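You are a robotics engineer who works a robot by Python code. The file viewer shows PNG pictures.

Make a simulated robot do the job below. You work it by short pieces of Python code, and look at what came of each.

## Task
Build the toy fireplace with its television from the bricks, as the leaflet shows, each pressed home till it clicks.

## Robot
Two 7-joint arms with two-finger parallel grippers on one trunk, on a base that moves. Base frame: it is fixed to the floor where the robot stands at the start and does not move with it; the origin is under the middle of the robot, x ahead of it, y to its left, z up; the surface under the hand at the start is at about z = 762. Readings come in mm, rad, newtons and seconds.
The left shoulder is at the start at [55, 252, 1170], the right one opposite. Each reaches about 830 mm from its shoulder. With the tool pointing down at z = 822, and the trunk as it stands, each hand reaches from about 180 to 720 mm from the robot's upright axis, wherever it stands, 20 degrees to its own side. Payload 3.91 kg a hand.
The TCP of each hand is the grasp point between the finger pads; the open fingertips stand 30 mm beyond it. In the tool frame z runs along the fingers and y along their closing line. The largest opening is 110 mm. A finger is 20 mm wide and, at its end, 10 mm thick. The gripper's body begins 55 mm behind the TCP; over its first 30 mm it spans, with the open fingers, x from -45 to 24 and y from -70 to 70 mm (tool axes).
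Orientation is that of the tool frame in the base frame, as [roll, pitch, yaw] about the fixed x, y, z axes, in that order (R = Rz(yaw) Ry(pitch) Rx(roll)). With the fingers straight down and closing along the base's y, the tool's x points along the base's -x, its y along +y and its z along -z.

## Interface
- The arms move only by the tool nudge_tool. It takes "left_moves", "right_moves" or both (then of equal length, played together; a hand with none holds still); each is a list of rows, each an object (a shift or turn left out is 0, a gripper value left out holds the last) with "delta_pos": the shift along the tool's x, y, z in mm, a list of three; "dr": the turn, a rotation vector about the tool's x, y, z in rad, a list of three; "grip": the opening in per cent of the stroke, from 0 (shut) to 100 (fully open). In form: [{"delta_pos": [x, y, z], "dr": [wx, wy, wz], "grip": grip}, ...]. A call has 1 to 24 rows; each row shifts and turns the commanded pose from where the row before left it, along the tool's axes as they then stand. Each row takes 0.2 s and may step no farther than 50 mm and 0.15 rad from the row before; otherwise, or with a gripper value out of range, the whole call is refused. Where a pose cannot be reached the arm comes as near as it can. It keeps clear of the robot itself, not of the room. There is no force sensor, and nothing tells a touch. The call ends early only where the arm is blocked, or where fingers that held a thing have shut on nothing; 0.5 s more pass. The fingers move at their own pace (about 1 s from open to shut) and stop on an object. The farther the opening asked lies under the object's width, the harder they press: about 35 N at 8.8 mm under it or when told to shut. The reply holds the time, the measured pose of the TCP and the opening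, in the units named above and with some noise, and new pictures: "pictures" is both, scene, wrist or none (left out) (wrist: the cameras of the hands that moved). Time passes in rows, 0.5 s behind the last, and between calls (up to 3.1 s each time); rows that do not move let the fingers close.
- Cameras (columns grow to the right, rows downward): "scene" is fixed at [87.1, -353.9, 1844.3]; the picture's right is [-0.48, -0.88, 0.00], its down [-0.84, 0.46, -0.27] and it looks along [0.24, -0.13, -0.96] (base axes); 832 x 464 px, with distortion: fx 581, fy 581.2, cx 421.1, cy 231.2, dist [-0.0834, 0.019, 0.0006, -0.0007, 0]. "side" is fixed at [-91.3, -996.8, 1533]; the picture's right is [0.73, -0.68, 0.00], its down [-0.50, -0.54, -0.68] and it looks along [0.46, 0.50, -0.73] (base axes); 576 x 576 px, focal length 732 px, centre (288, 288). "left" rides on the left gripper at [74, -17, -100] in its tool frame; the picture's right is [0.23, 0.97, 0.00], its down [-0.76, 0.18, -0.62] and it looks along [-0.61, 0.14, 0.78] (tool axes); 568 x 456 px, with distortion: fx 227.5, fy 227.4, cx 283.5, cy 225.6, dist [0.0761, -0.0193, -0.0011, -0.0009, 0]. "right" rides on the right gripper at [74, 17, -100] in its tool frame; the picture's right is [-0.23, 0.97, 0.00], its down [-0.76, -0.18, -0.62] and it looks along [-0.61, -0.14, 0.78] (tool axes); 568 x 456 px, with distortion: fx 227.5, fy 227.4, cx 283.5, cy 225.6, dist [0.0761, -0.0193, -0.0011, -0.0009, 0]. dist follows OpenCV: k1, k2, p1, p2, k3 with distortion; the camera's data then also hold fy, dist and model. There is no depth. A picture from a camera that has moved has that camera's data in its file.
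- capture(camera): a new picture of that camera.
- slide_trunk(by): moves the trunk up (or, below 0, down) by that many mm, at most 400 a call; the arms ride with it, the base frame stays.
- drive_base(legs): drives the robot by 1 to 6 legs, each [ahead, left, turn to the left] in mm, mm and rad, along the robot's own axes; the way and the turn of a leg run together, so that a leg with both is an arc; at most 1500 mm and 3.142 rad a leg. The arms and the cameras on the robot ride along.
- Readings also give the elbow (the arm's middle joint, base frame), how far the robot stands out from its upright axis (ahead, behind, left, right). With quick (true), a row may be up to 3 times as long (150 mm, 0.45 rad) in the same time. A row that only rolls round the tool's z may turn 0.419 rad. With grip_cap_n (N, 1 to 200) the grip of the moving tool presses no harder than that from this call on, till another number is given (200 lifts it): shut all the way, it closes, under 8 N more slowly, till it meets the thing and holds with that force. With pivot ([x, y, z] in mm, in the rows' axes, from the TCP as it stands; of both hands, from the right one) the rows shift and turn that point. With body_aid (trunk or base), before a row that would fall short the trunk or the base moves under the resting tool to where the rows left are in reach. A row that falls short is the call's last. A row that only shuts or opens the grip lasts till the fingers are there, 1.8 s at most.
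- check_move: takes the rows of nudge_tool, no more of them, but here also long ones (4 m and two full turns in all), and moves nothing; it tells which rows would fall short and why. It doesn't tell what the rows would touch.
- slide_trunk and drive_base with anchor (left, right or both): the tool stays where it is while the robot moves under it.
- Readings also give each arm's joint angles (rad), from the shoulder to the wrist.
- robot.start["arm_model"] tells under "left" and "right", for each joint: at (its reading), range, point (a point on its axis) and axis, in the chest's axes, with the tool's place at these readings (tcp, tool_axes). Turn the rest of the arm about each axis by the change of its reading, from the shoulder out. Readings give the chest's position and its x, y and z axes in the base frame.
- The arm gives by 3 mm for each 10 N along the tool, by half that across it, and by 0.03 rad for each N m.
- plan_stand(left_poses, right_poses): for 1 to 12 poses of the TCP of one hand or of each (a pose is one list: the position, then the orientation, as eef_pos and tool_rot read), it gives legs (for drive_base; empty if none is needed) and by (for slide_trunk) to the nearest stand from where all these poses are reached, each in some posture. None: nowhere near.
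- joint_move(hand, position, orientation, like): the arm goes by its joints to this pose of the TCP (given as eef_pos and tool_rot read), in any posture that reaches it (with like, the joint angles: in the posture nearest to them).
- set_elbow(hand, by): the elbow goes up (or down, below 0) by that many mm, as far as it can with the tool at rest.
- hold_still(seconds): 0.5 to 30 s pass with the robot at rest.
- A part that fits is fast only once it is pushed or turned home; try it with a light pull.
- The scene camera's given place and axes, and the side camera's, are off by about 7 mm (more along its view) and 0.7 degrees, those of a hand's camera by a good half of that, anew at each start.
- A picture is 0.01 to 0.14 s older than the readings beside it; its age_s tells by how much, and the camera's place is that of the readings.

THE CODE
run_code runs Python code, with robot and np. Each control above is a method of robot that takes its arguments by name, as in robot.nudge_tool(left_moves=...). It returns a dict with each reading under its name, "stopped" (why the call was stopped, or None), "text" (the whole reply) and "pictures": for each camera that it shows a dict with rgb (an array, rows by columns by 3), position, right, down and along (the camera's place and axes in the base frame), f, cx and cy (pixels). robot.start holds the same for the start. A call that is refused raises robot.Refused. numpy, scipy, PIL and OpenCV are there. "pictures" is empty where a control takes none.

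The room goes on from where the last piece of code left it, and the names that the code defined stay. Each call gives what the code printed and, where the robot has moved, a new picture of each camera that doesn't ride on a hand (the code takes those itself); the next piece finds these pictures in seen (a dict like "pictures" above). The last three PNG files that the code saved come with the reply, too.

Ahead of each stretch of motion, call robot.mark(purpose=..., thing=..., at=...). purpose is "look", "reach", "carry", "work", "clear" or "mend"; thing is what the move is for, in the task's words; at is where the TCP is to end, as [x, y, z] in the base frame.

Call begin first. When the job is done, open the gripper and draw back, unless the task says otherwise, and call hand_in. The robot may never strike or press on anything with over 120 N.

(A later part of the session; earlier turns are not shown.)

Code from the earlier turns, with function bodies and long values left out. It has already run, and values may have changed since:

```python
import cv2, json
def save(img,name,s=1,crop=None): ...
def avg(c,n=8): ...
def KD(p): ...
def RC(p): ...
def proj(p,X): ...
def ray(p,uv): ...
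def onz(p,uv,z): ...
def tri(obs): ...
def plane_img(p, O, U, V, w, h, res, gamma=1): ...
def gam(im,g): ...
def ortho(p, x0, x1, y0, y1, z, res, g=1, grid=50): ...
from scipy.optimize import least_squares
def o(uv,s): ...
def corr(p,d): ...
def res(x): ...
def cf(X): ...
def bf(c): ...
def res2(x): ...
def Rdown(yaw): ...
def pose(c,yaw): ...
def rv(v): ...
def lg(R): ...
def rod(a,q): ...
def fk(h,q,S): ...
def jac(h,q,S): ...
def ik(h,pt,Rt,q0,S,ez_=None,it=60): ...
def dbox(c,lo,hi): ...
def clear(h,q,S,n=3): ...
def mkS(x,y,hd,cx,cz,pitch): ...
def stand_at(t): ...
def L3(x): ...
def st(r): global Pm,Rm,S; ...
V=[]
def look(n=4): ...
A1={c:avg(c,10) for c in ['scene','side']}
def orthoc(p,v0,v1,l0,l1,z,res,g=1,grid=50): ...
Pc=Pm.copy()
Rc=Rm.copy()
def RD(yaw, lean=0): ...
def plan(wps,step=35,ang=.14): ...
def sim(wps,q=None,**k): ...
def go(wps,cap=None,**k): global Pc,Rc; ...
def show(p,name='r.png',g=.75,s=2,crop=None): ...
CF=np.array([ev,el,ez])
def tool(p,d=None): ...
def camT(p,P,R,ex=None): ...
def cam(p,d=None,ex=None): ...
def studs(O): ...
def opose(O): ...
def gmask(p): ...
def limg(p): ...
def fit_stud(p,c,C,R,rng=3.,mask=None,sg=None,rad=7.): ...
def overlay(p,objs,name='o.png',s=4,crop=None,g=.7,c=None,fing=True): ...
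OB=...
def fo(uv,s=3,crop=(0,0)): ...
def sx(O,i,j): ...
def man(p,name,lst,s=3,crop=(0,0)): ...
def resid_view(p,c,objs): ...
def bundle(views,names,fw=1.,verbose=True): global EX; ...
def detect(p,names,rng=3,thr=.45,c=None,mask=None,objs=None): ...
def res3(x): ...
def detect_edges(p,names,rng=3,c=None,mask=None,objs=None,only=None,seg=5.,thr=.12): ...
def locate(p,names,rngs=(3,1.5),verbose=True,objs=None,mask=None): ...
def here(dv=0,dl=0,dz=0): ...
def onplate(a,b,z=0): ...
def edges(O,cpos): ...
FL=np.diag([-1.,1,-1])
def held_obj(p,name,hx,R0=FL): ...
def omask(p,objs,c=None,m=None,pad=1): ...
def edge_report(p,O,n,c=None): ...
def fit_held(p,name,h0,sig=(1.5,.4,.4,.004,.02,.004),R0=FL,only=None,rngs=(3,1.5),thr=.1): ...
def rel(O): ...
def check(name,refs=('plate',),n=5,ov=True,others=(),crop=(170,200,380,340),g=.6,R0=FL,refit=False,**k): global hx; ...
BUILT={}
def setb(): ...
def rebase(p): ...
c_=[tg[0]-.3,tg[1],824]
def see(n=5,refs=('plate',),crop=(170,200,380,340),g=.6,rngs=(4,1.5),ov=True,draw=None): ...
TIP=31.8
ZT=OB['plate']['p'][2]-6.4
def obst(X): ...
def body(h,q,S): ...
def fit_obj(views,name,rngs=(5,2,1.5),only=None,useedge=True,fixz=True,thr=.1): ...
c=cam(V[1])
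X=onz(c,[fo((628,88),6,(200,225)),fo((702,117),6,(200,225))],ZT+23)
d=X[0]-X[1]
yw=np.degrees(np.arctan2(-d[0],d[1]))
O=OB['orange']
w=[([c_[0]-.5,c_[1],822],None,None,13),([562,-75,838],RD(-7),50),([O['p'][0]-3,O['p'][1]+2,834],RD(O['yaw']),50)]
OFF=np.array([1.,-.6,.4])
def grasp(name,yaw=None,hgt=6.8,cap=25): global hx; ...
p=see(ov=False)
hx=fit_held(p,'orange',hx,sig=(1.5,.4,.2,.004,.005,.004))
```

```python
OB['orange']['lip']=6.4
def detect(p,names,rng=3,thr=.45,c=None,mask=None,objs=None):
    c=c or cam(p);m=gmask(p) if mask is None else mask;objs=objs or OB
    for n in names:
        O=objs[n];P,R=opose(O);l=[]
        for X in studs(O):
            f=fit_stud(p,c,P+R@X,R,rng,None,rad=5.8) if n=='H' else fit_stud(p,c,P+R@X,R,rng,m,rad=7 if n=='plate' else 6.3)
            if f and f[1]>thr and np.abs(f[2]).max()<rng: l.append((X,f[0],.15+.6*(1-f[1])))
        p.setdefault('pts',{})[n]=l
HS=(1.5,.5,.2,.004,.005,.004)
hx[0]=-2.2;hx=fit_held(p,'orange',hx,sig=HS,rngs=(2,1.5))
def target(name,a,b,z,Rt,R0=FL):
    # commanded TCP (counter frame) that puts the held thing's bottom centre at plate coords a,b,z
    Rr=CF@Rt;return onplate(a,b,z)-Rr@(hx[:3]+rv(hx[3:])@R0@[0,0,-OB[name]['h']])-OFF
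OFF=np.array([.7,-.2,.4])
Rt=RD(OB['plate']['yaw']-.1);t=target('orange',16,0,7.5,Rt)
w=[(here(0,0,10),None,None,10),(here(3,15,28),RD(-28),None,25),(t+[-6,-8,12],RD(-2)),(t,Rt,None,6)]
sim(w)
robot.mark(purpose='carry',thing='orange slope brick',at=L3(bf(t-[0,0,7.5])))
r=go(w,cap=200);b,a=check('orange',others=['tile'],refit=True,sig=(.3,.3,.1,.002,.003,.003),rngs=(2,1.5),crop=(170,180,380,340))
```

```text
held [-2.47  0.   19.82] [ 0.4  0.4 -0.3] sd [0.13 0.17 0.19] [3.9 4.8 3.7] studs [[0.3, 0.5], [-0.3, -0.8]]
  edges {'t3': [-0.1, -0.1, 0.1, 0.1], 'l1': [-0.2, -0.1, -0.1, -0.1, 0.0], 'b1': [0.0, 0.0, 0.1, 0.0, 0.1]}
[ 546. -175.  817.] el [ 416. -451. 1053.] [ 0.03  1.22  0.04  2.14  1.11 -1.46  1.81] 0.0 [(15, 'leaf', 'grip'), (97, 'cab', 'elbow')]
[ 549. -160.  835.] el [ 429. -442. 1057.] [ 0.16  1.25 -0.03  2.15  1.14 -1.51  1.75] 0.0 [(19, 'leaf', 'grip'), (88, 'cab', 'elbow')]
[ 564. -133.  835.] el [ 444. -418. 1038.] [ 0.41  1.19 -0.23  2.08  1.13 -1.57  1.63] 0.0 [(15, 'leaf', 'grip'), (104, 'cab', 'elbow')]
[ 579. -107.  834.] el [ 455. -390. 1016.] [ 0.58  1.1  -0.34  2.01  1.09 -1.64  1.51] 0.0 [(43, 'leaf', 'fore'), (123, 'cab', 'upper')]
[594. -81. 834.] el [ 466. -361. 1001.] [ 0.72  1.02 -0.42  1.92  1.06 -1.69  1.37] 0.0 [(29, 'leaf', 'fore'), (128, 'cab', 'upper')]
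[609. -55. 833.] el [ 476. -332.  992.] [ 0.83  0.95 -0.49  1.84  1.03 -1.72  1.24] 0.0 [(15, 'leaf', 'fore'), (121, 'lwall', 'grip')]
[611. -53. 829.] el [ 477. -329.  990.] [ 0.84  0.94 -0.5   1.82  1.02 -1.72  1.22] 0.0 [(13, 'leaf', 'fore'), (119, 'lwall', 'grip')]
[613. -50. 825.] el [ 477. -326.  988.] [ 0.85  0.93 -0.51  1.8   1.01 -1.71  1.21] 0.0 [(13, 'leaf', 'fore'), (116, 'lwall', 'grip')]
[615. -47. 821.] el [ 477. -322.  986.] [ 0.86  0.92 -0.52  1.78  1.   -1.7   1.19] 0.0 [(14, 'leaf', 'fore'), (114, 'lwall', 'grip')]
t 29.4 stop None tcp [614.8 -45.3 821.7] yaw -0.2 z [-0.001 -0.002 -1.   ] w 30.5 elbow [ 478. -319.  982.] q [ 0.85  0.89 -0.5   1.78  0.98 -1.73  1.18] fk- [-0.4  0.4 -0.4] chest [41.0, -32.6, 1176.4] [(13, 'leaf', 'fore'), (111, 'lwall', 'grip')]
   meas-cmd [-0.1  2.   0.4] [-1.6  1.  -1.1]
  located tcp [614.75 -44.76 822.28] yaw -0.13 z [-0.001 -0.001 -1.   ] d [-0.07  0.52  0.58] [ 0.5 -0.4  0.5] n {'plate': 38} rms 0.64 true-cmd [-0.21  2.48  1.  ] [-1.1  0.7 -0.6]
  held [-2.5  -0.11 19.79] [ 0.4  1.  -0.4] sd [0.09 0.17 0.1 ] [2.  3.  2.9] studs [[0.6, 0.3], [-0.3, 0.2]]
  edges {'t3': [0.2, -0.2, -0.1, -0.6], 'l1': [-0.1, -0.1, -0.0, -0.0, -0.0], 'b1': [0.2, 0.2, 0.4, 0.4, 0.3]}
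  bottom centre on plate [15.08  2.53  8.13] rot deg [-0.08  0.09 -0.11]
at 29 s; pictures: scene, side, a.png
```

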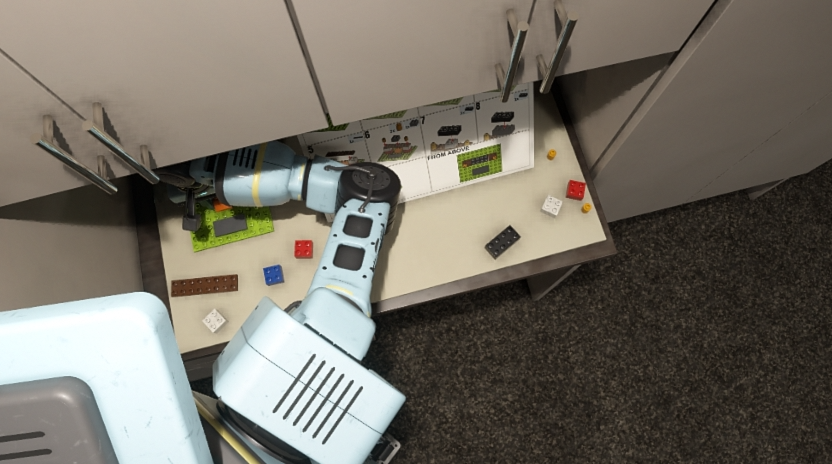

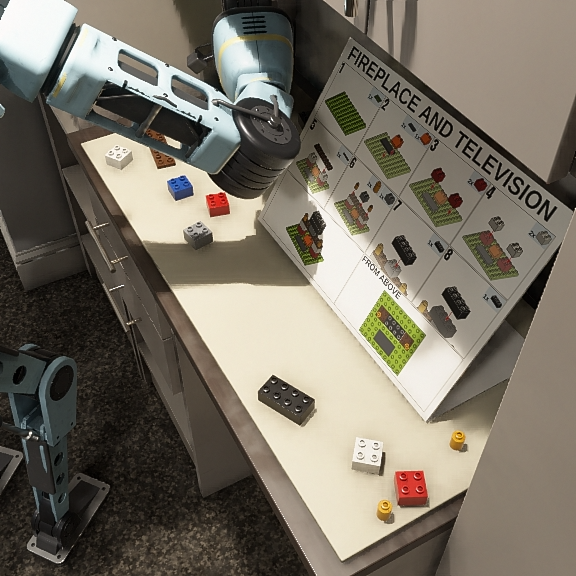

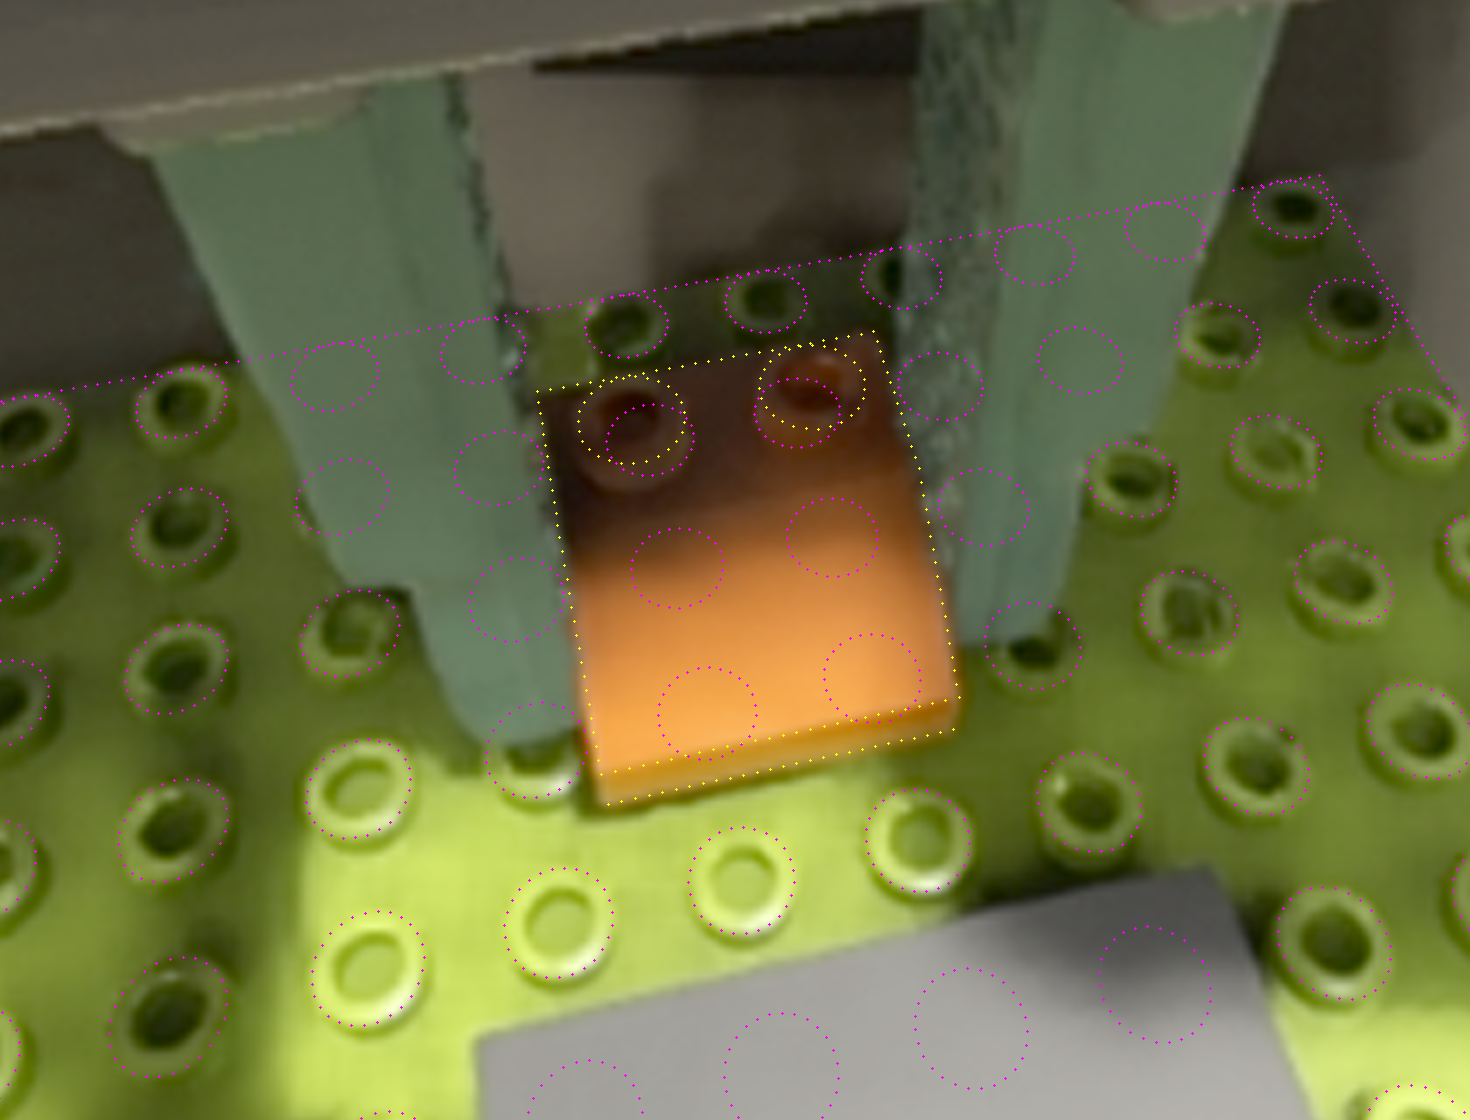

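```python
def leafshift():
    a=A1['side']['rgb'];b=robot.capture(camera='side')['pictures']['side']['rgb'];out=[]
    for (x0,y0,x1,y1) in [(345,40,420,100),(470,150,550,225),(362,290,425,378)]:
        m=cv2.matchTemplate(b[y0-6:y1+6,x0-6:x1+6],a[y0:y1,x0:x1],cv2.TM_CCOEFF_NORMED);j=np.unravel_index(m.argmax(),m.shape);out.append((int(j[1]-6),int(j[0]-6),round(float(m.max()),3)))
    print('  leaflet shift',out)
leafshift()
def align(b,a,ta,tb,z,dyaw=True):
    R=opose(OB['plate'])[1];d=R@np.array([ta-b[0],tb-b[1],z-b[2]])
    return (cf(Pc)+d,(rv([0,0,-a[2]])@Rc) if dyaw else None,None,3)
r=go([align(b,a,16,0,5.5)]);b,a=check('orange',others=['tile'],ov=False)
```

```text
leaflet shift [(0, 0, 0.996), (0, 0, 0.996), (0, 0, 0.998)]
t 30.2 stop None tcp [615.5 -49.9 819. ] yaw -0.3 z [-0.001 -0.002 -1.   ] w 30.5 elbow [ 476. -321.  980.] q [ 0.83  0.9  -0.49  1.78  0.98 -1.71  1.18] fk- [ 0.3  0.4 -0.8] chest [41.0, -32.4, 1176.4] [(13, 'leaf', 'fore'), (116, 'lwall', 'grip')]
   meas-cmd [-0.4 -0.2  0.4] [-1.6  1.  -5.1]
  located tcp [614.94 -49.1  818.4 ] yaw -0.20 z [-0.002 -0.002 -1.   ] d [-0.58  0.85 -0.6 ] [-0.4  0.7  1.4] n {'plate': 43} rms 0.64 true-cmd [-0.94  0.66 -0.25] [-2.   1.7 -3.7]
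  bottom centre on plate [15.23 -1.85  4.25] rot deg [-0.14  0.16 -0.18]
at 30 s; pictures: scene, side
```

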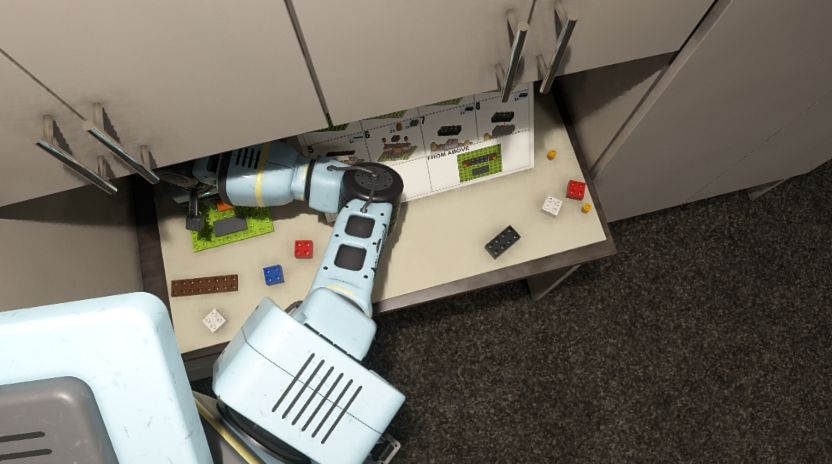

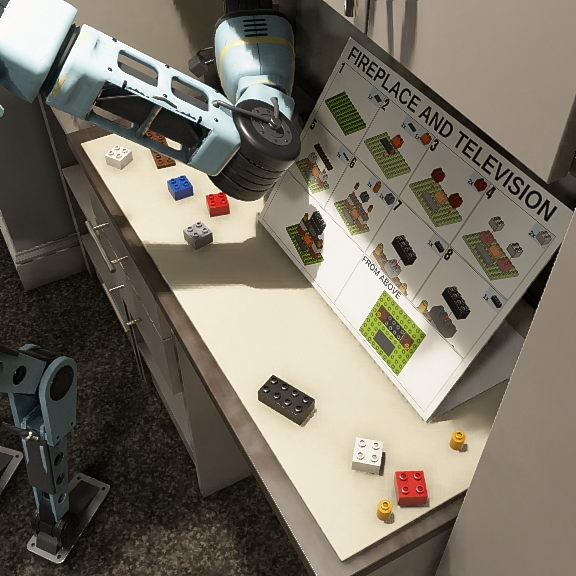

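```python
r=go([(here(.5,1.0,1.0),None)]);b,a=check('orange',others=['tile'],ov=False)
```

```text
t 30.6 stop None tcp [615.4 -48.3 820. ] yaw -0.3 z [-0.001 -0.002 -1.   ] w 30.5 elbow [ 476. -321.  982.] q [ 0.84  0.9  -0.49  1.78  0.98 -1.72  1.18] fk- [ 0.5 -0.5 -0.9] chest [41.0, -32.4, 1176.4] [(13, 'leaf', 'fore'), (115, 'lwall', 'grip')]
   meas-cmd [-0.9  0.4  0.4] [-1.6  1.  -5.1]
  located tcp [615.95 -48.29 819.26] yaw -0.17 z [ 0.001 -0.002 -1.   ] d [ 0.51  0.04 -0.74] [-0.8 -1.6  1.7] n {'plate': 40} rms 0.67 true-cmd [-0.43  0.48 -0.39] [-2.4 -0.6 -3.3]
  bottom centre on plate [16.33 -1.05  5.11] rot deg [-0.16  0.02 -0.16]
at 31 s; pictures: scene, side
```

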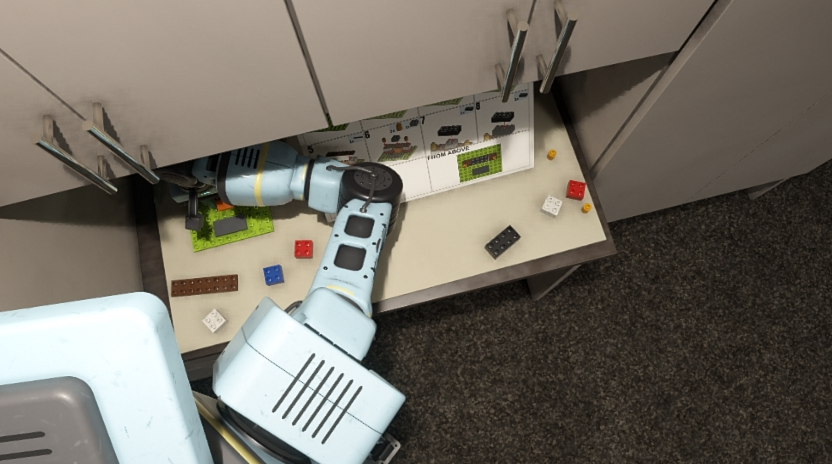

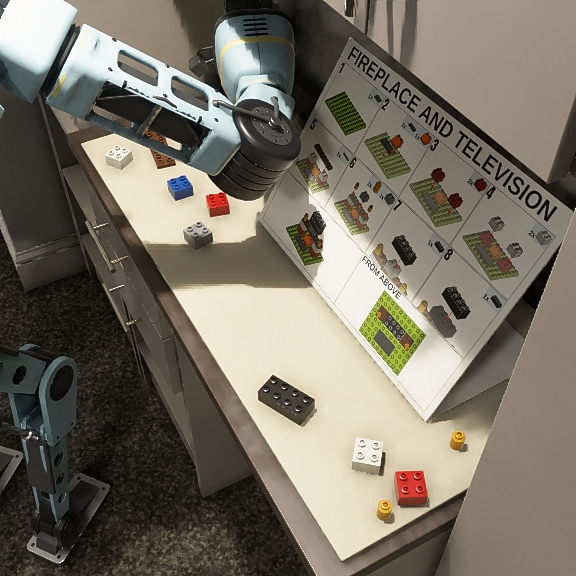

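```python
r=go([(here(-.3,1.05,0),None),(here(-.3,1.05,0),None),(here(-.3,1.05,-2.5),None)]);b,a=check('orange',others=['tile'],ov=False)
if abs(b[0]-16)<.7 and abs(b[1])<.7:
    robot.mark(purpose='work',thing='orange slope brick',at=L3(bf(t-[0,0,7.5])))
    r=go([(here(0,0,-13),None,None,3.5)]);b,a=check('orange',others=['tile'],crop=(170,180,380,340))
```

```text
t 31.5 stop None tcp [617.3 -47.6 816.7] yaw -0.3 z [-0.001 -0.004 -1.   ] w 30.5 elbow [ 475. -320.  979.] q [ 0.84  0.9  -0.5   1.77  0.98 -1.72  1.18] fk- [-1.5 -0.   0.2] chest [41.0, -32.5, 1176.4] [(12, 'leaf', 'fore'), (114, 'lwall', 'grip')]
   meas-cmd [ 1.2  0.1 -0.4] [-3.6  1.  -5.1]
  located tcp [616.46 -47.01 817.43] yaw -0.21 z [-0.002 -0.002 -1.   ] d [-0.86  0.56  0.73] [1.3 0.9 1.1] n {'plate': 43} rms 0.64 true-cmd [0.38 0.7  0.28] [-2.3  1.9 -4. ]
  bottom centre on plate [16.74  0.22  3.27] rot deg [-0.15  0.17 -0.19]
at 32 s; pictures: scene, side
```

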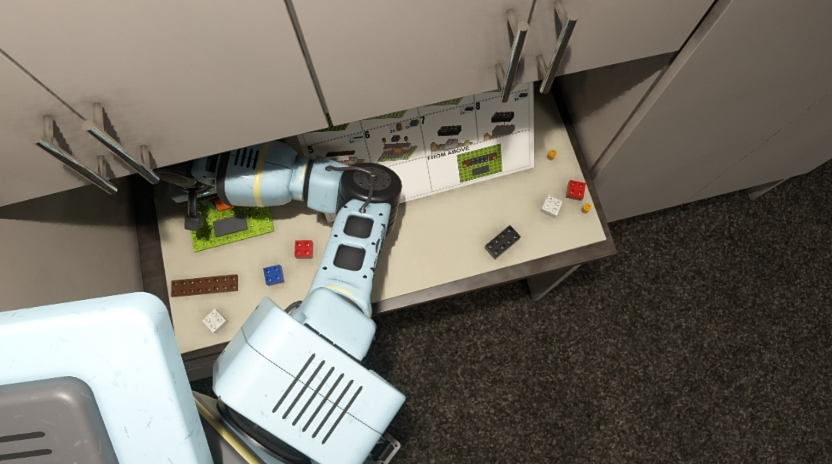

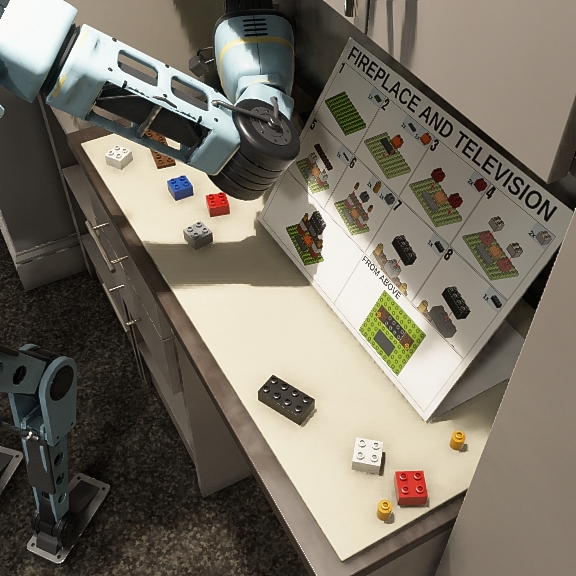

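```python
robot.mark(purpose='work',thing='orange slope brick',at=L3(bf(t-[0,0,7.5])))
r=go([(here(0,0,-13),None,None,3.5)]);b,a=check('orange',others=['tile'],crop=(170,180,380,340))
h2=fit_held(V[-1],'orange',hx,sig=(.3,.3,2,.01,.02,.003),rngs=(2,1.5))
```

```text
t 32.6 stop None tcp [615.3 -48.  813.2] yaw -0.2 z [ 0.005 -0.004 -1.   ] w 30.5 elbow [ 473. -318.  976.] q [ 0.84  0.89 -0.5   1.76  0.97 -1.71  1.17] fk- [ 2.  -0.9 -0.5] chest [39.9, -33.1, 1176.2] [(11, 'leaf', 'fore'), (115, 'lwall', 'grip')]
   meas-cmd [-0.8 -0.2  9.1] [-3.6 -5.  -4.1]
  located tcp [615.99 -47.63 813.37] yaw -0.17 z [ 0.003 -0.002 -1.   ] d [0.73 0.32 0.17] [1.7 1.9 0.8] n {'plate': 40} rms 0.61 true-cmd [-0.09  0.08  9.22] [-1.9 -3.1 -3.2]
  bottom centre on plate [16.46 -0.38 -0.77] rot deg [-0.13 -0.12 -0.15]
  held [-2.27  0.07 18.93] [-0.2 15.9 -0.3] sd [0.21 0.14 0.37] [ 8.6 12.5  2.9] studs [[-0.0, 0.1], [0.2, 0.2]]
  edges {'t3': [0.4, -0.7, -0.1, -0.4, 0.6], 'l1': [0.1, 0.1, 0.1, 0.1, 0.1], 'b1': [-0.0, 0.1, 0.1, 0.1, -0.0]}
at 33 s; pictures: scene, side, a.png
```

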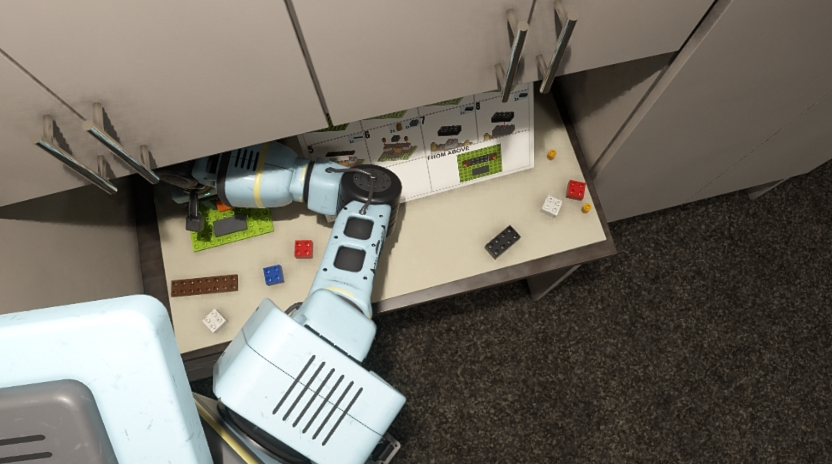

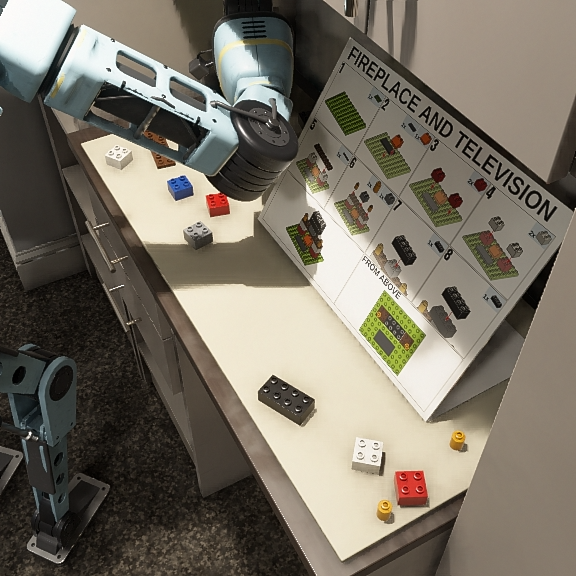

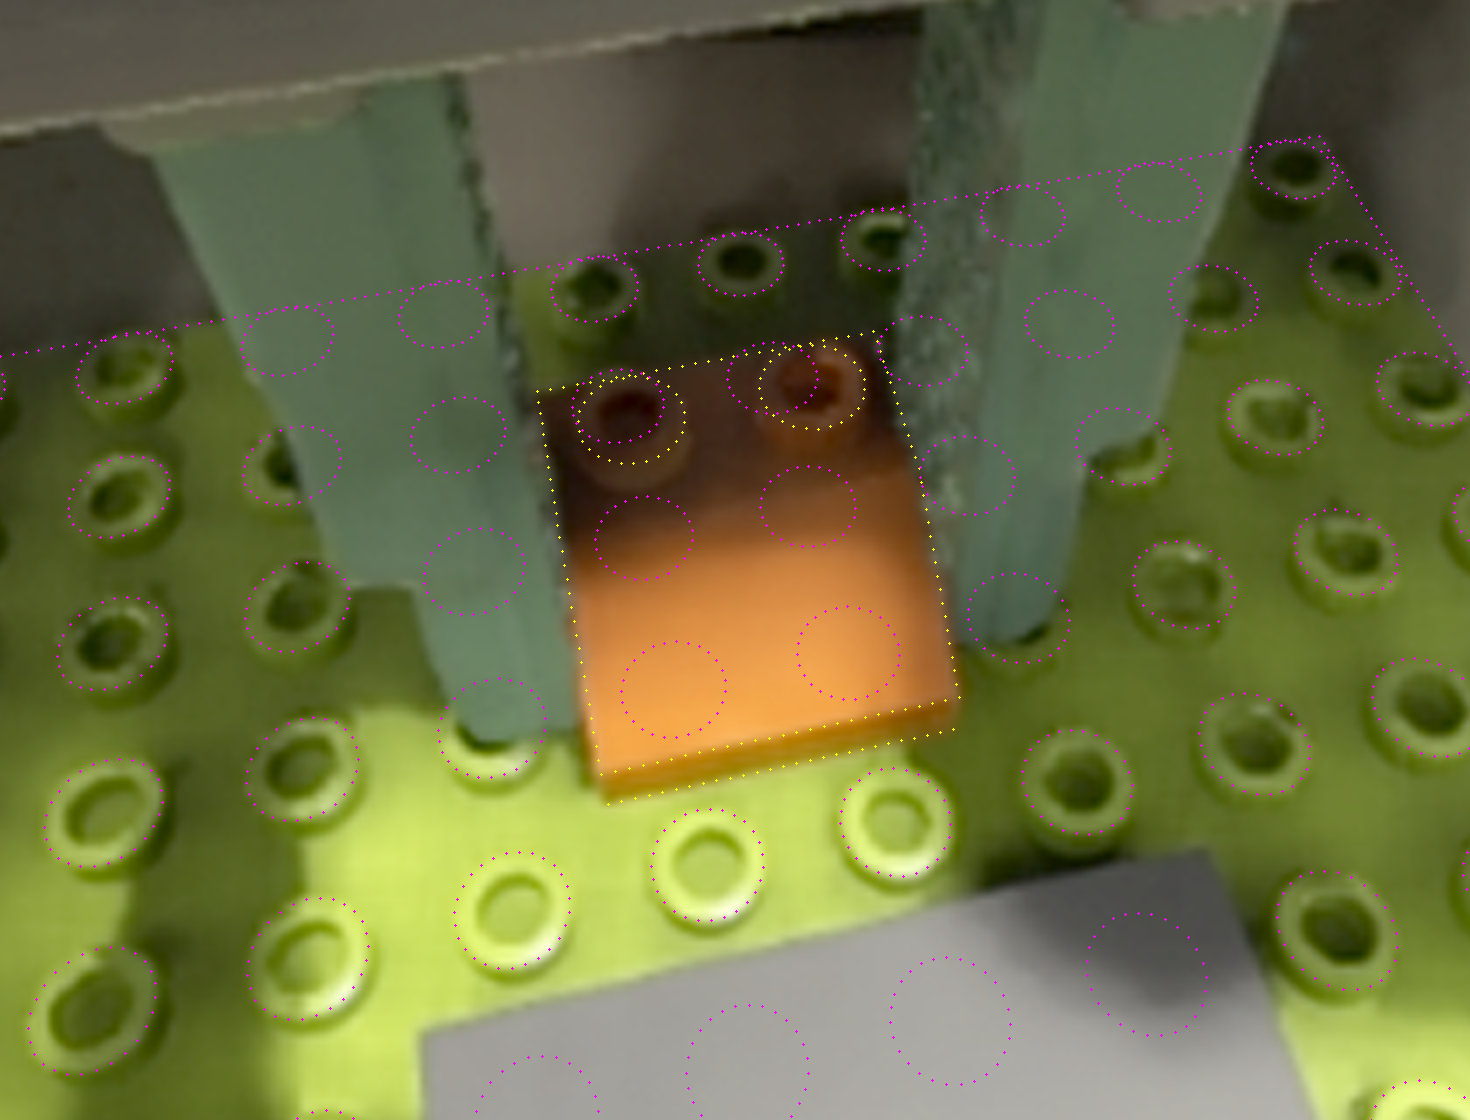

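```python
z0=tool(V[-1])[0][2]
r=go([([*cf(Pc)[:2],z0+2.2],None,None,5)]);p=look(4);p['d']=V[-2]['d']+[0,0,-2,0,0,0]
def locate_free(p,names,mask=None,rngs=(4,1.5)):
    for rng in rngs:
        detect(p,names,rng,mask=mask)
        def f(d):
            e=resid_view(p,cam(p,d),{n:OB[n] for n in names});return np.r_[d[:3]/10,d[3:]/.05,np.sign(e)*np.sqrt(2*(np.sqrt(1+e*e)-1))]
        p['d']=least_squares(f,p.get('d',np.zeros(6)),x_scale='jac').x
    print('  free d',p['d'][:3].round(2),(p['d'][3:]*1000).round(1),len(p['pts'][names[0]]))
locate_free(p,['plate'],omask(p,[held_obj(p,'orange',hx),OB['tile']]));rel(held_obj(p,'orange',hx))
```

```text
t 33.5 stop None tcp [615.  -48.1 815.2] yaw -0.0 z [-0.    -0.002 -1.   ] w 30.5 elbow [ 472. -320.  978.] q [ 0.83  0.89 -0.49  1.78  0.98 -1.71  1.18] fk- [-0.5  0.8  0.2] chest [40.7, -32.1, 1176.6] [(12, 'leaf', 'fore'), (114, 'lwall', 'grip')]
   meas-cmd [-1.1 -0.4 -0.4] [-1.6  0.  -1.1]
  free d [ 1.1   0.51 -1.91] [-0.9 -0.8 -2.1] 39
  bottom centre on plate [16.47 -0.38 -0.86] rot deg [-0.16  0.01 -0.15]
at 33 s; pictures: scene, side
```

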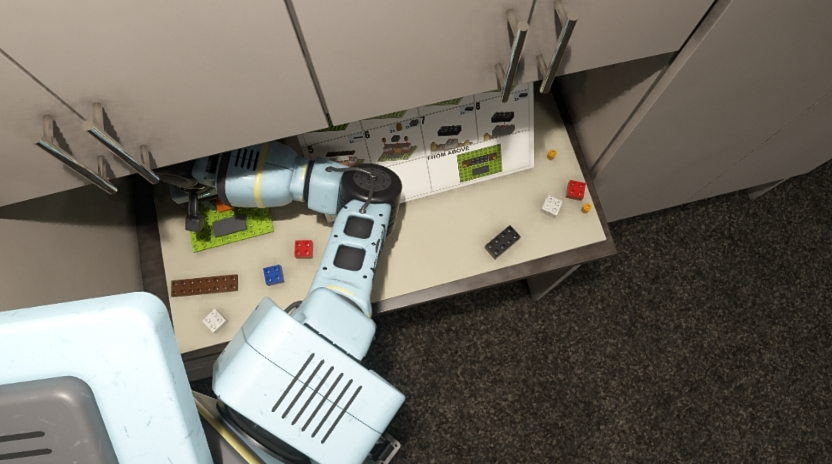

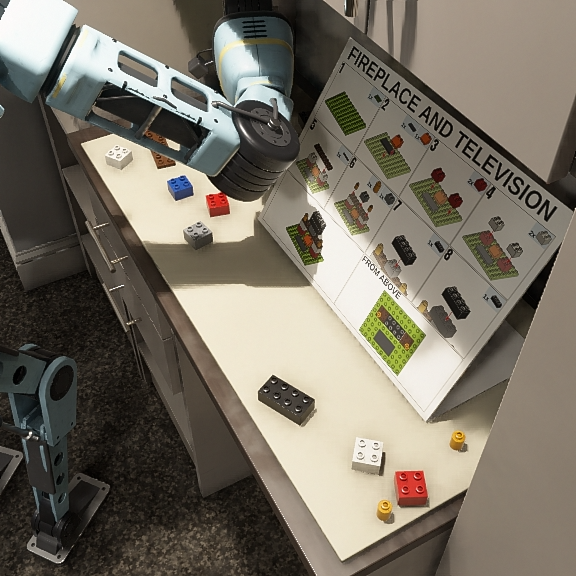

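```python
BUILT['orange']=(16,0,19.2);setb()
robot.mark(purpose='clear',thing='orange slope brick',at=L3(bf(here(0,0,25))))
h_=[*cf(Pc)[:2],z0-.1]
r=go([(h_,None),(h_,None),(h_,None,48)])
O=OB['red'];O['p'][2]=ZT+19.2
robot.mark(purpose='reach',thing='red brick',at=L3(bf([*O['p'][:2],807])))
w=[(here(0,0,26),None,None,20),([560,-110,842],RD(-8)),([*(O['p'][:2]+[3,3]),838],RD(O['yaw'])),([*O['p'][:2],832],None)]
r=go(w);p=see(ov=False);fit_obj([p],'red');fit_obj([p],'grey');fit_obj([p],'blue')
overlay(p,[OB[x] for x in ['orange','red','plate','tile','grey','blue']],'a.png',3,(0,130,500,456))
```

```text
t 34.3 stop None tcp [615.2 -48.1 812.8] yaw 0.3 z [ 0.    -0.001 -1.   ] w 48.4 elbow [ 472. -320.  977.] q [ 0.83  0.89 -0.5   1.77  0.97 -1.7   1.16] fk- [-0.   1.2  0.5] chest [40.8, -32.2, 1176.8] [(12, 'leaf', 'fore'), (113, 'lwall', 'grip')]
   meas-cmd [-0.9 -0.4 -0.5] [-0.6 -0.   4.9]
t 36.7 stop None tcp [ 486.9 -177.1  828.5] yaw -14.8 z [ 0.005 -0.001 -1.   ] w 48.4 elbow [ 403. -467. 1074.] q [-0.25  1.25  0.22  2.35  1.06 -1.44  1.64] fk- [-1.1 -1.3  0.8] chest [40.5, -33.3, 1177.4] [(52, 'leaf', 'grip'), (83, 'cab', 'elbow')]
   meas-cmd [ 1.3 -0.7 -3.5] [-0.7 -5.   2.1]
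  located tcp [ 487.1  -177.93  828.92] yaw -14.79 z [ 0.006  0.    -1.   ] d [ 0.21 -0.82  0.42] [ 1.  -1.3 -0.4] n {'plate': 12} rms 0.36 true-cmd [ 1.49 -1.48 -3.08] [ 0.3 -6.2  1.7]
  red [ 486.11 -176.63  787.96] -14.84 rms 0.71 43 [4]
  grey [ 430.23 -224.95  788.19] 8.49 rms 0.90 38 [4]
  blue [ 452.24 -111.08  787.98] -1.71 rms 0.52 39 [4]
at 37 s; pictures: scene, side, a.png
```

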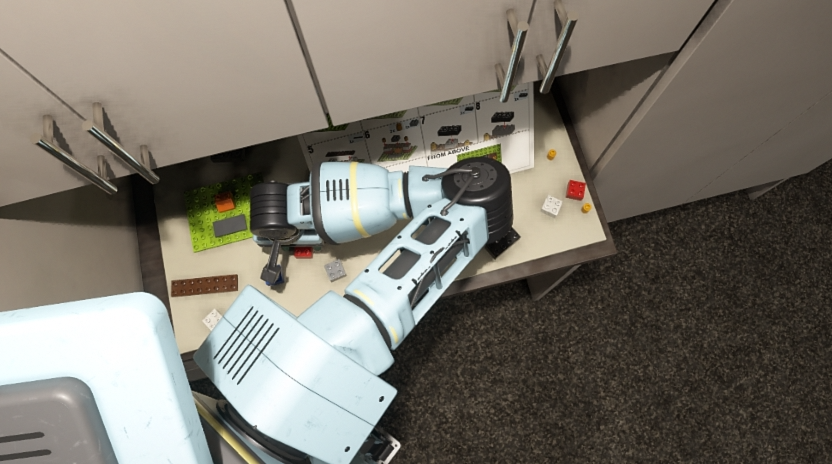

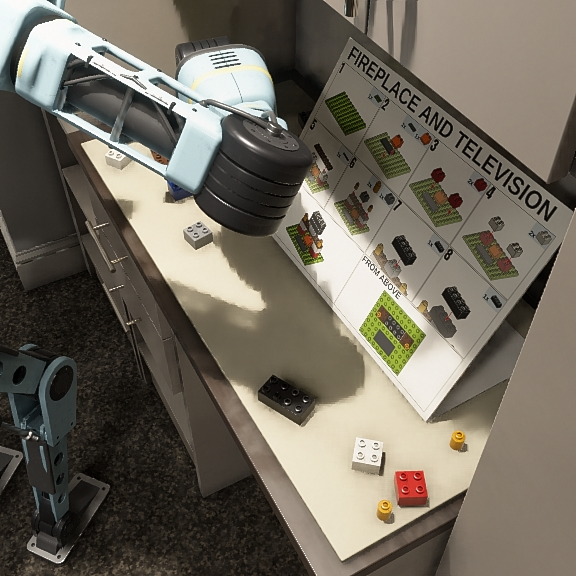

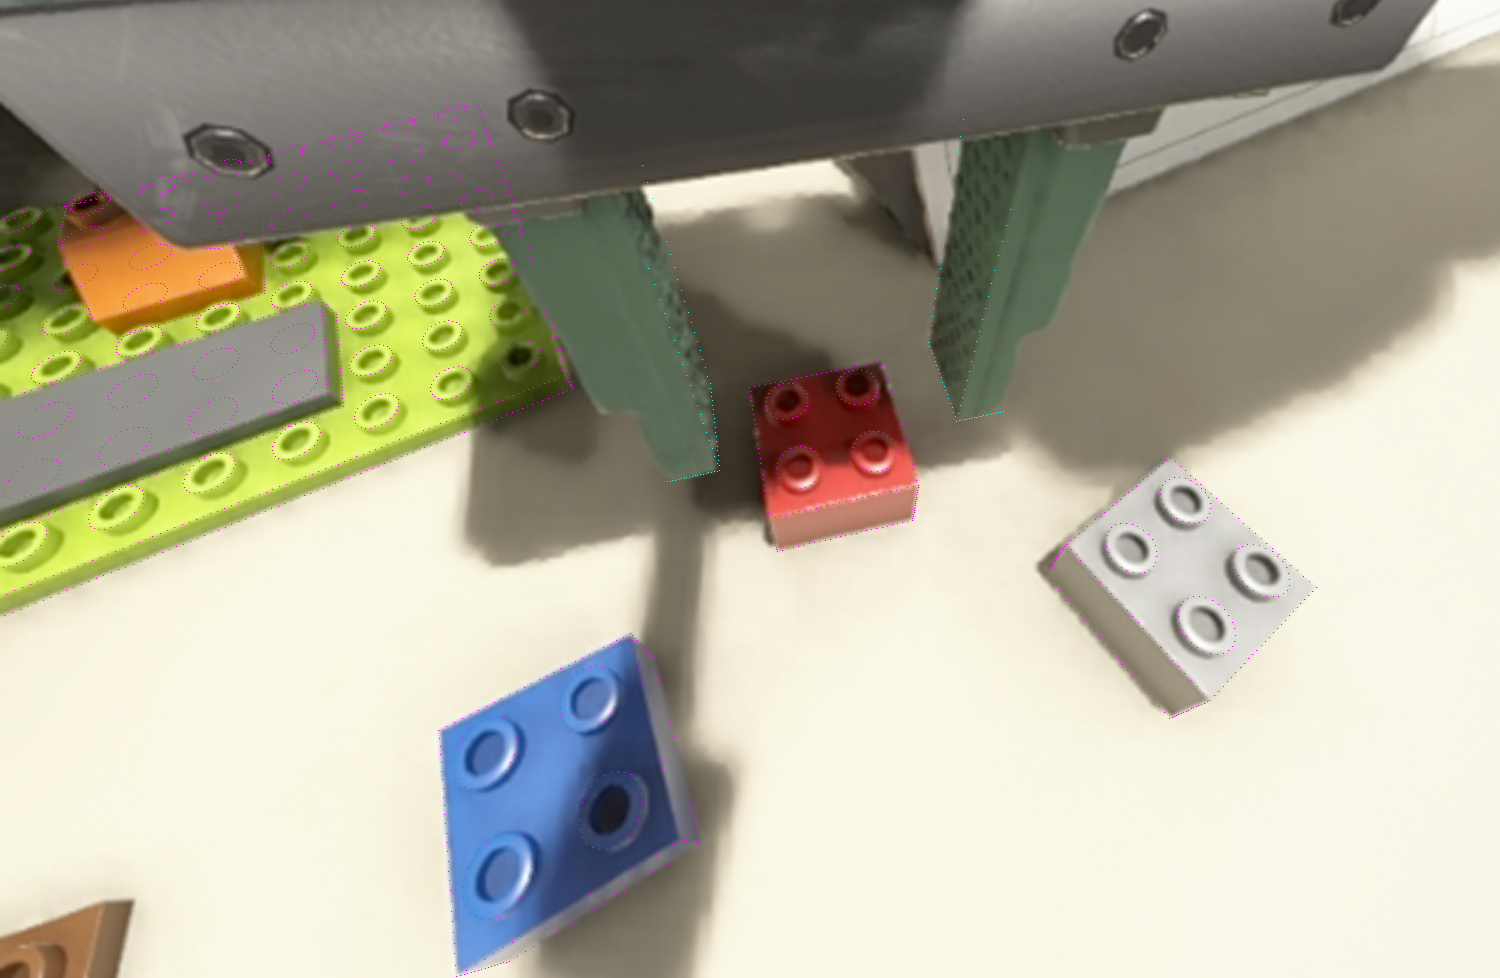

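```python
OFF=np.array([.5,-.4,-1.])
grasp('red',hgt=8)
p=see(ov=False);hx[2]=tool(p)[0][2]-(ZT+19.2);HS=(2,.5,.4,.004,.005,.004);hx=fit_held(p,'red',hx,sig=HS,rngs=(4,2,1.5));overlay(p,[held_obj(p,'red',hx)],'a.png',7,(170,180,380,340))
```

```text
t 39.0 stop None tcp [ 486.6 -177.8  807.6] yaw -14.8 z [ 0.003 -0.    -1.   ] w 30.4 elbow [ 405. -464. 1070.] q [-0.2   1.25  0.11  2.31  1.01 -1.39  1.63] fk- [-1.3 -1.5  0.4] chest [40.1, -33.6, 1177.4] [(42, 'leaf', 'grip'), (88, 'cab', 'elbow')]
   meas-cmd [ 1.  -1.6 -2. ] [-0.2 -3.1  2.7]
  located tcp [ 487.28 -178.25  807.71] yaw -14.77 z [ 0.004 -0.001 -1.   ] d [ 0.65 -0.46  0.11] [-0.5 -0.9 -0. ] n {'plate': 8} rms 0.37 true-cmd [ 1.67 -2.02 -1.85] [-0.7 -4.   2.6]
  held [ 1.38  0.21 19.81] [-1.2 -0.2  2.5] sd [0.16 0.11 0.28] [3.8 4.3 3.5] studs [[-0.3, -0.1]]
  edges {'t1': [-0.9, -1.2, 0.4, 0.3, 0.2], 'v1': [0.2, 0.2, 0.5], 'b1': [0.1, -0.1, -0.1, -0.2, -0.3], 'v2': [0.0, -0.2, -0.2], 't3': [0.0, -0.2, -0.1, -0.0, -0.0]}
at 39 s; pictures: scene, side, a.png
```

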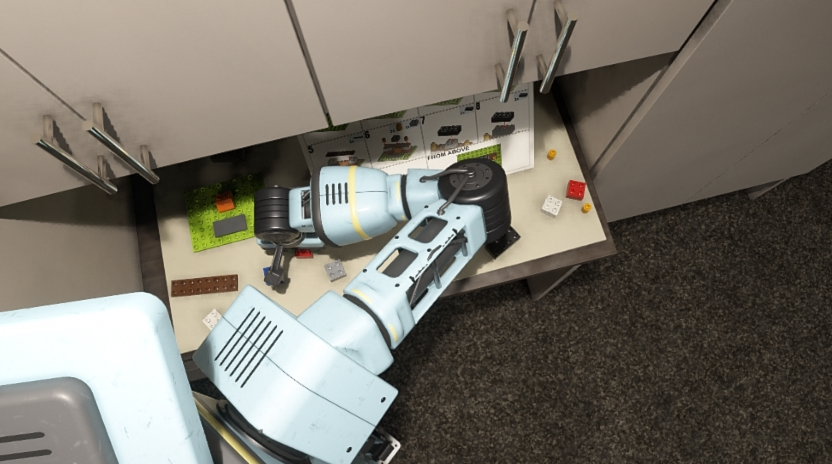

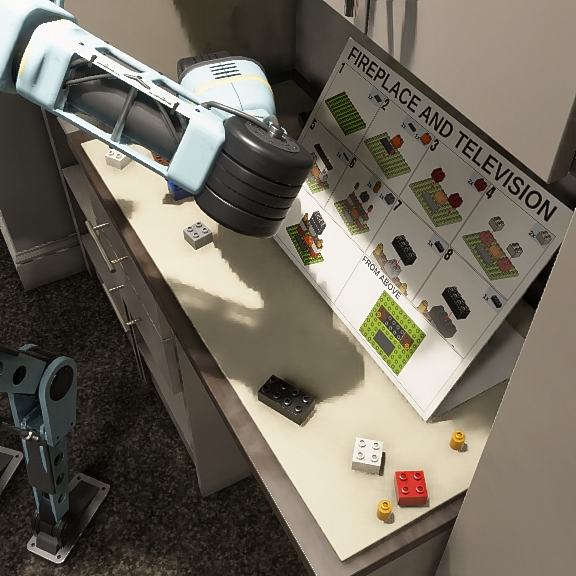

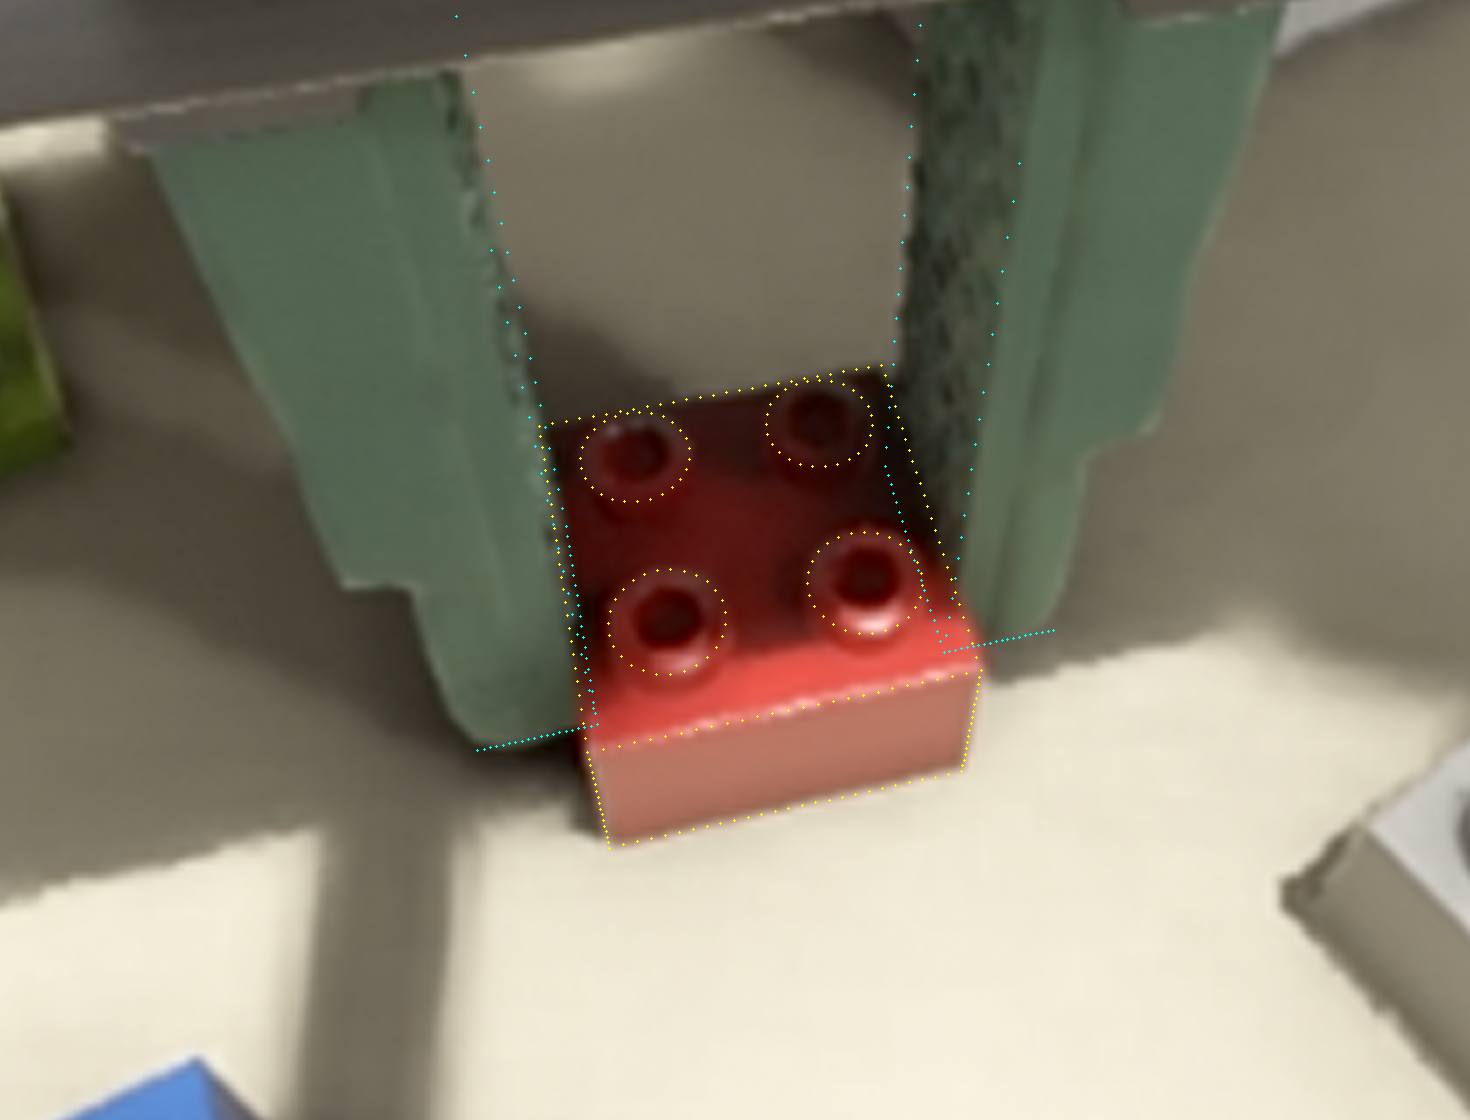

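```python
OFF=np.array([.5,-.7,-.7])
Rt=RD(OB['plate']['yaw']-.1);t=target('red',16,48,8.5,Rt)
w=[(here(0,0,12),None,None,12),(here(10,12,40),None,None,35),([t[0]-8,t[1]-3,848],Rt),([t[0],t[1],838],None),(t,Rt,None,8),(t,None),(t,None)]
sim(w)
robot.mark(purpose='carry',thing='red brick',at=L3(bf(t-[0,0,8.5])))
r=go(w,cap=200);CR=(170,180,380,340);RS=(.3,.3,.2,.002,.003,.003)
def check(name,refs=('plate',),n=5,ov=True,crop=CR,g=.6,R0=FL,refit=False,lr=(4,1.5),**k):
    global hx
    p=look(n);m=omask(p,[held_obj(p,name,hx,R0)]+[OB[x] for x in BUILT if x not in refs]);locate(p,list(refs),mask=m,rngs=lr)
    if refit: hx=fit_held(p,name,hx,R0=R0,**dict(dict(sig=RS,rngs=(2,1.5)),**k))
    O=held_obj(p,name,hx,R0);b,a=rel(O)
    if ov: overlay(p,[O]+[OB[x] for x in refs],'a.png',int(1500/(crop[2]-crop[0])),crop,g=g,fing=False)
    return b,a
b,a=check('red',refit=True)
```

```text
[ 486. -176.  822.] el [ 405. -468. 1073.] [-0.21  1.26  0.16  2.34  1.05 -1.42  1.65] 0.0 [(48, 'leaf', 'grip'), (83, 'cab', 'elbow')]
[ 496. -164.  850.] el [ 421. -460. 1085.] [-0.12  1.31  0.16  2.35  1.14 -1.46  1.67] 0.0 [(55, 'leaf', 'grip'), (65, 'cab', 'elbow')]
[ 515. -137.  849.] el [ 444. -436. 1074.] [ 0.3   1.31 -0.22  2.27  1.16 -1.5   1.65] 0.0 [(49, 'leaf', 'grip'), (69, 'cab', 'elbow')]
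[ 534. -110.  849.] el [ 451. -407. 1033.] [ 0.51  1.17 -0.33  2.18  1.12 -1.63  1.56] 0.0 [(44, 'leaf', 'grip'), (108, 'cab', 'elbow')]
[553. -83. 849.] el [ 461. -376. 1009.] [ 0.66  1.06 -0.41  2.09  1.08 -1.71  1.48] 0.0 [(59, 'leaf', 'fore'), (125, 'cab', 'upper')]
[573. -56. 849.] el [ 471. -344.  994.] [ 0.79  0.97 -0.47  1.98  1.05 -1.76  1.41] 0.0 [(42, 'leaf', 'fore'), (121, 'lwall', 'grip')]
[592. -29. 848.] el [ 481. -312.  986.] [ 0.9   0.89 -0.53  1.87  1.02 -1.79  1.33] 0.0 [(30, 'leaf', 'fore'), (95, 'lwall', 'grip')]
[611.  -2. 848.] el [ 490. -281.  983.] [ 1.    0.81 -0.58  1.75  0.98 -1.81  1.24] 0.0 [(25, 'leaf', 'fore'), (68, 'lwall', 'grip')]
[619.   1. 838.] el [ 490. -275.  981.] [ 1.    0.8  -0.59  1.7   0.97 -1.78  1.22] 0.0 [(20, 'leaf', 'fore'), (65, 'lwall', 'grip')]
[619.   1. 831.] el [ 488. -275.  979.] [ 0.99  0.79 -0.6   1.69  0.96 -1.76  1.21] 0.0 [(20, 'leaf', 'fore'), (65, 'lwall', 'grip')]
[619.   1. 823.] el [ 487. -275.  977.] [ 0.99  0.79 -0.6   1.68  0.95 -1.75  1.21] 0.0 [(20, 'leaf', 'fore'), (65, 'lwall', 'grip')]
[619.   1. 823.] el [ 487. -275.  977.] [ 0.99  0.79 -0.6   1.68  0.95 -1.75  1.21] 0.0 [(20, 'leaf', 'fore'), (65, 'lwall', 'grip')]
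[619.   1. 823.] el [ 487. -275.  977.] [ 0.99  0.79 -0.6   1.68  0.95 -1.75  1.21] 0.0 [(20, 'leaf', 'fore'), (65, 'lwall', 'grip')]
t 41.9 stop None tcp [621.5  -2.4 822.1] yaw -0.2 z [ 0.001 -0.001 -1.   ] w 30.4 elbow [ 485. -276.  978.] q [ 0.97  0.79 -0.59  1.68  0.94 -1.75  1.2 ] fk- [-1.8  1.2 -0.1] chest [40.1, -31.7, 1178.6] [(19, 'leaf', 'fore'), (67, 'lwall', 'grip')]
   meas-cmd [ 2.5 -3.4 -1.3] [-0.6 -1.  -1.1]
  located tcp [621.23  -1.26 822.59] yaw -0.12 z [-0.  0. -1.] d [-0.23  1.12  0.49] [1.  1.3 0.7] n {'plate': 41} rms 0.63 true-cmd [ 2.23 -2.28 -0.78] [ 0.4  0.3 -0.4]
  held [ 1.35  0.17 19.71] [-1.   1.2  2. ] sd [0.11 0.09 0.17] [2.  2.8 2.8] studs [[-0.2, 0.3], [0.1, -0.4], [0.2, 0.2], [-0.2, -0.5]]
  edges {'t1': [-0.3, -0.7, -1.0, 0.5, -0.5], 'v1': [0.1, 0.3, 0.6], 'b1': [0.5, 0.1, 0.2, -0.3, 0.0], 'v2': [-0.1, -0.6, -0.8], 't3': [0.1, -0.0, 0.2, -0.0]}
  bottom centre on plate [17.72 46.39  8.53] rot deg [ 0.08  0.08 -0.24]
at 42 s; pictures: scene, side, a.png
```

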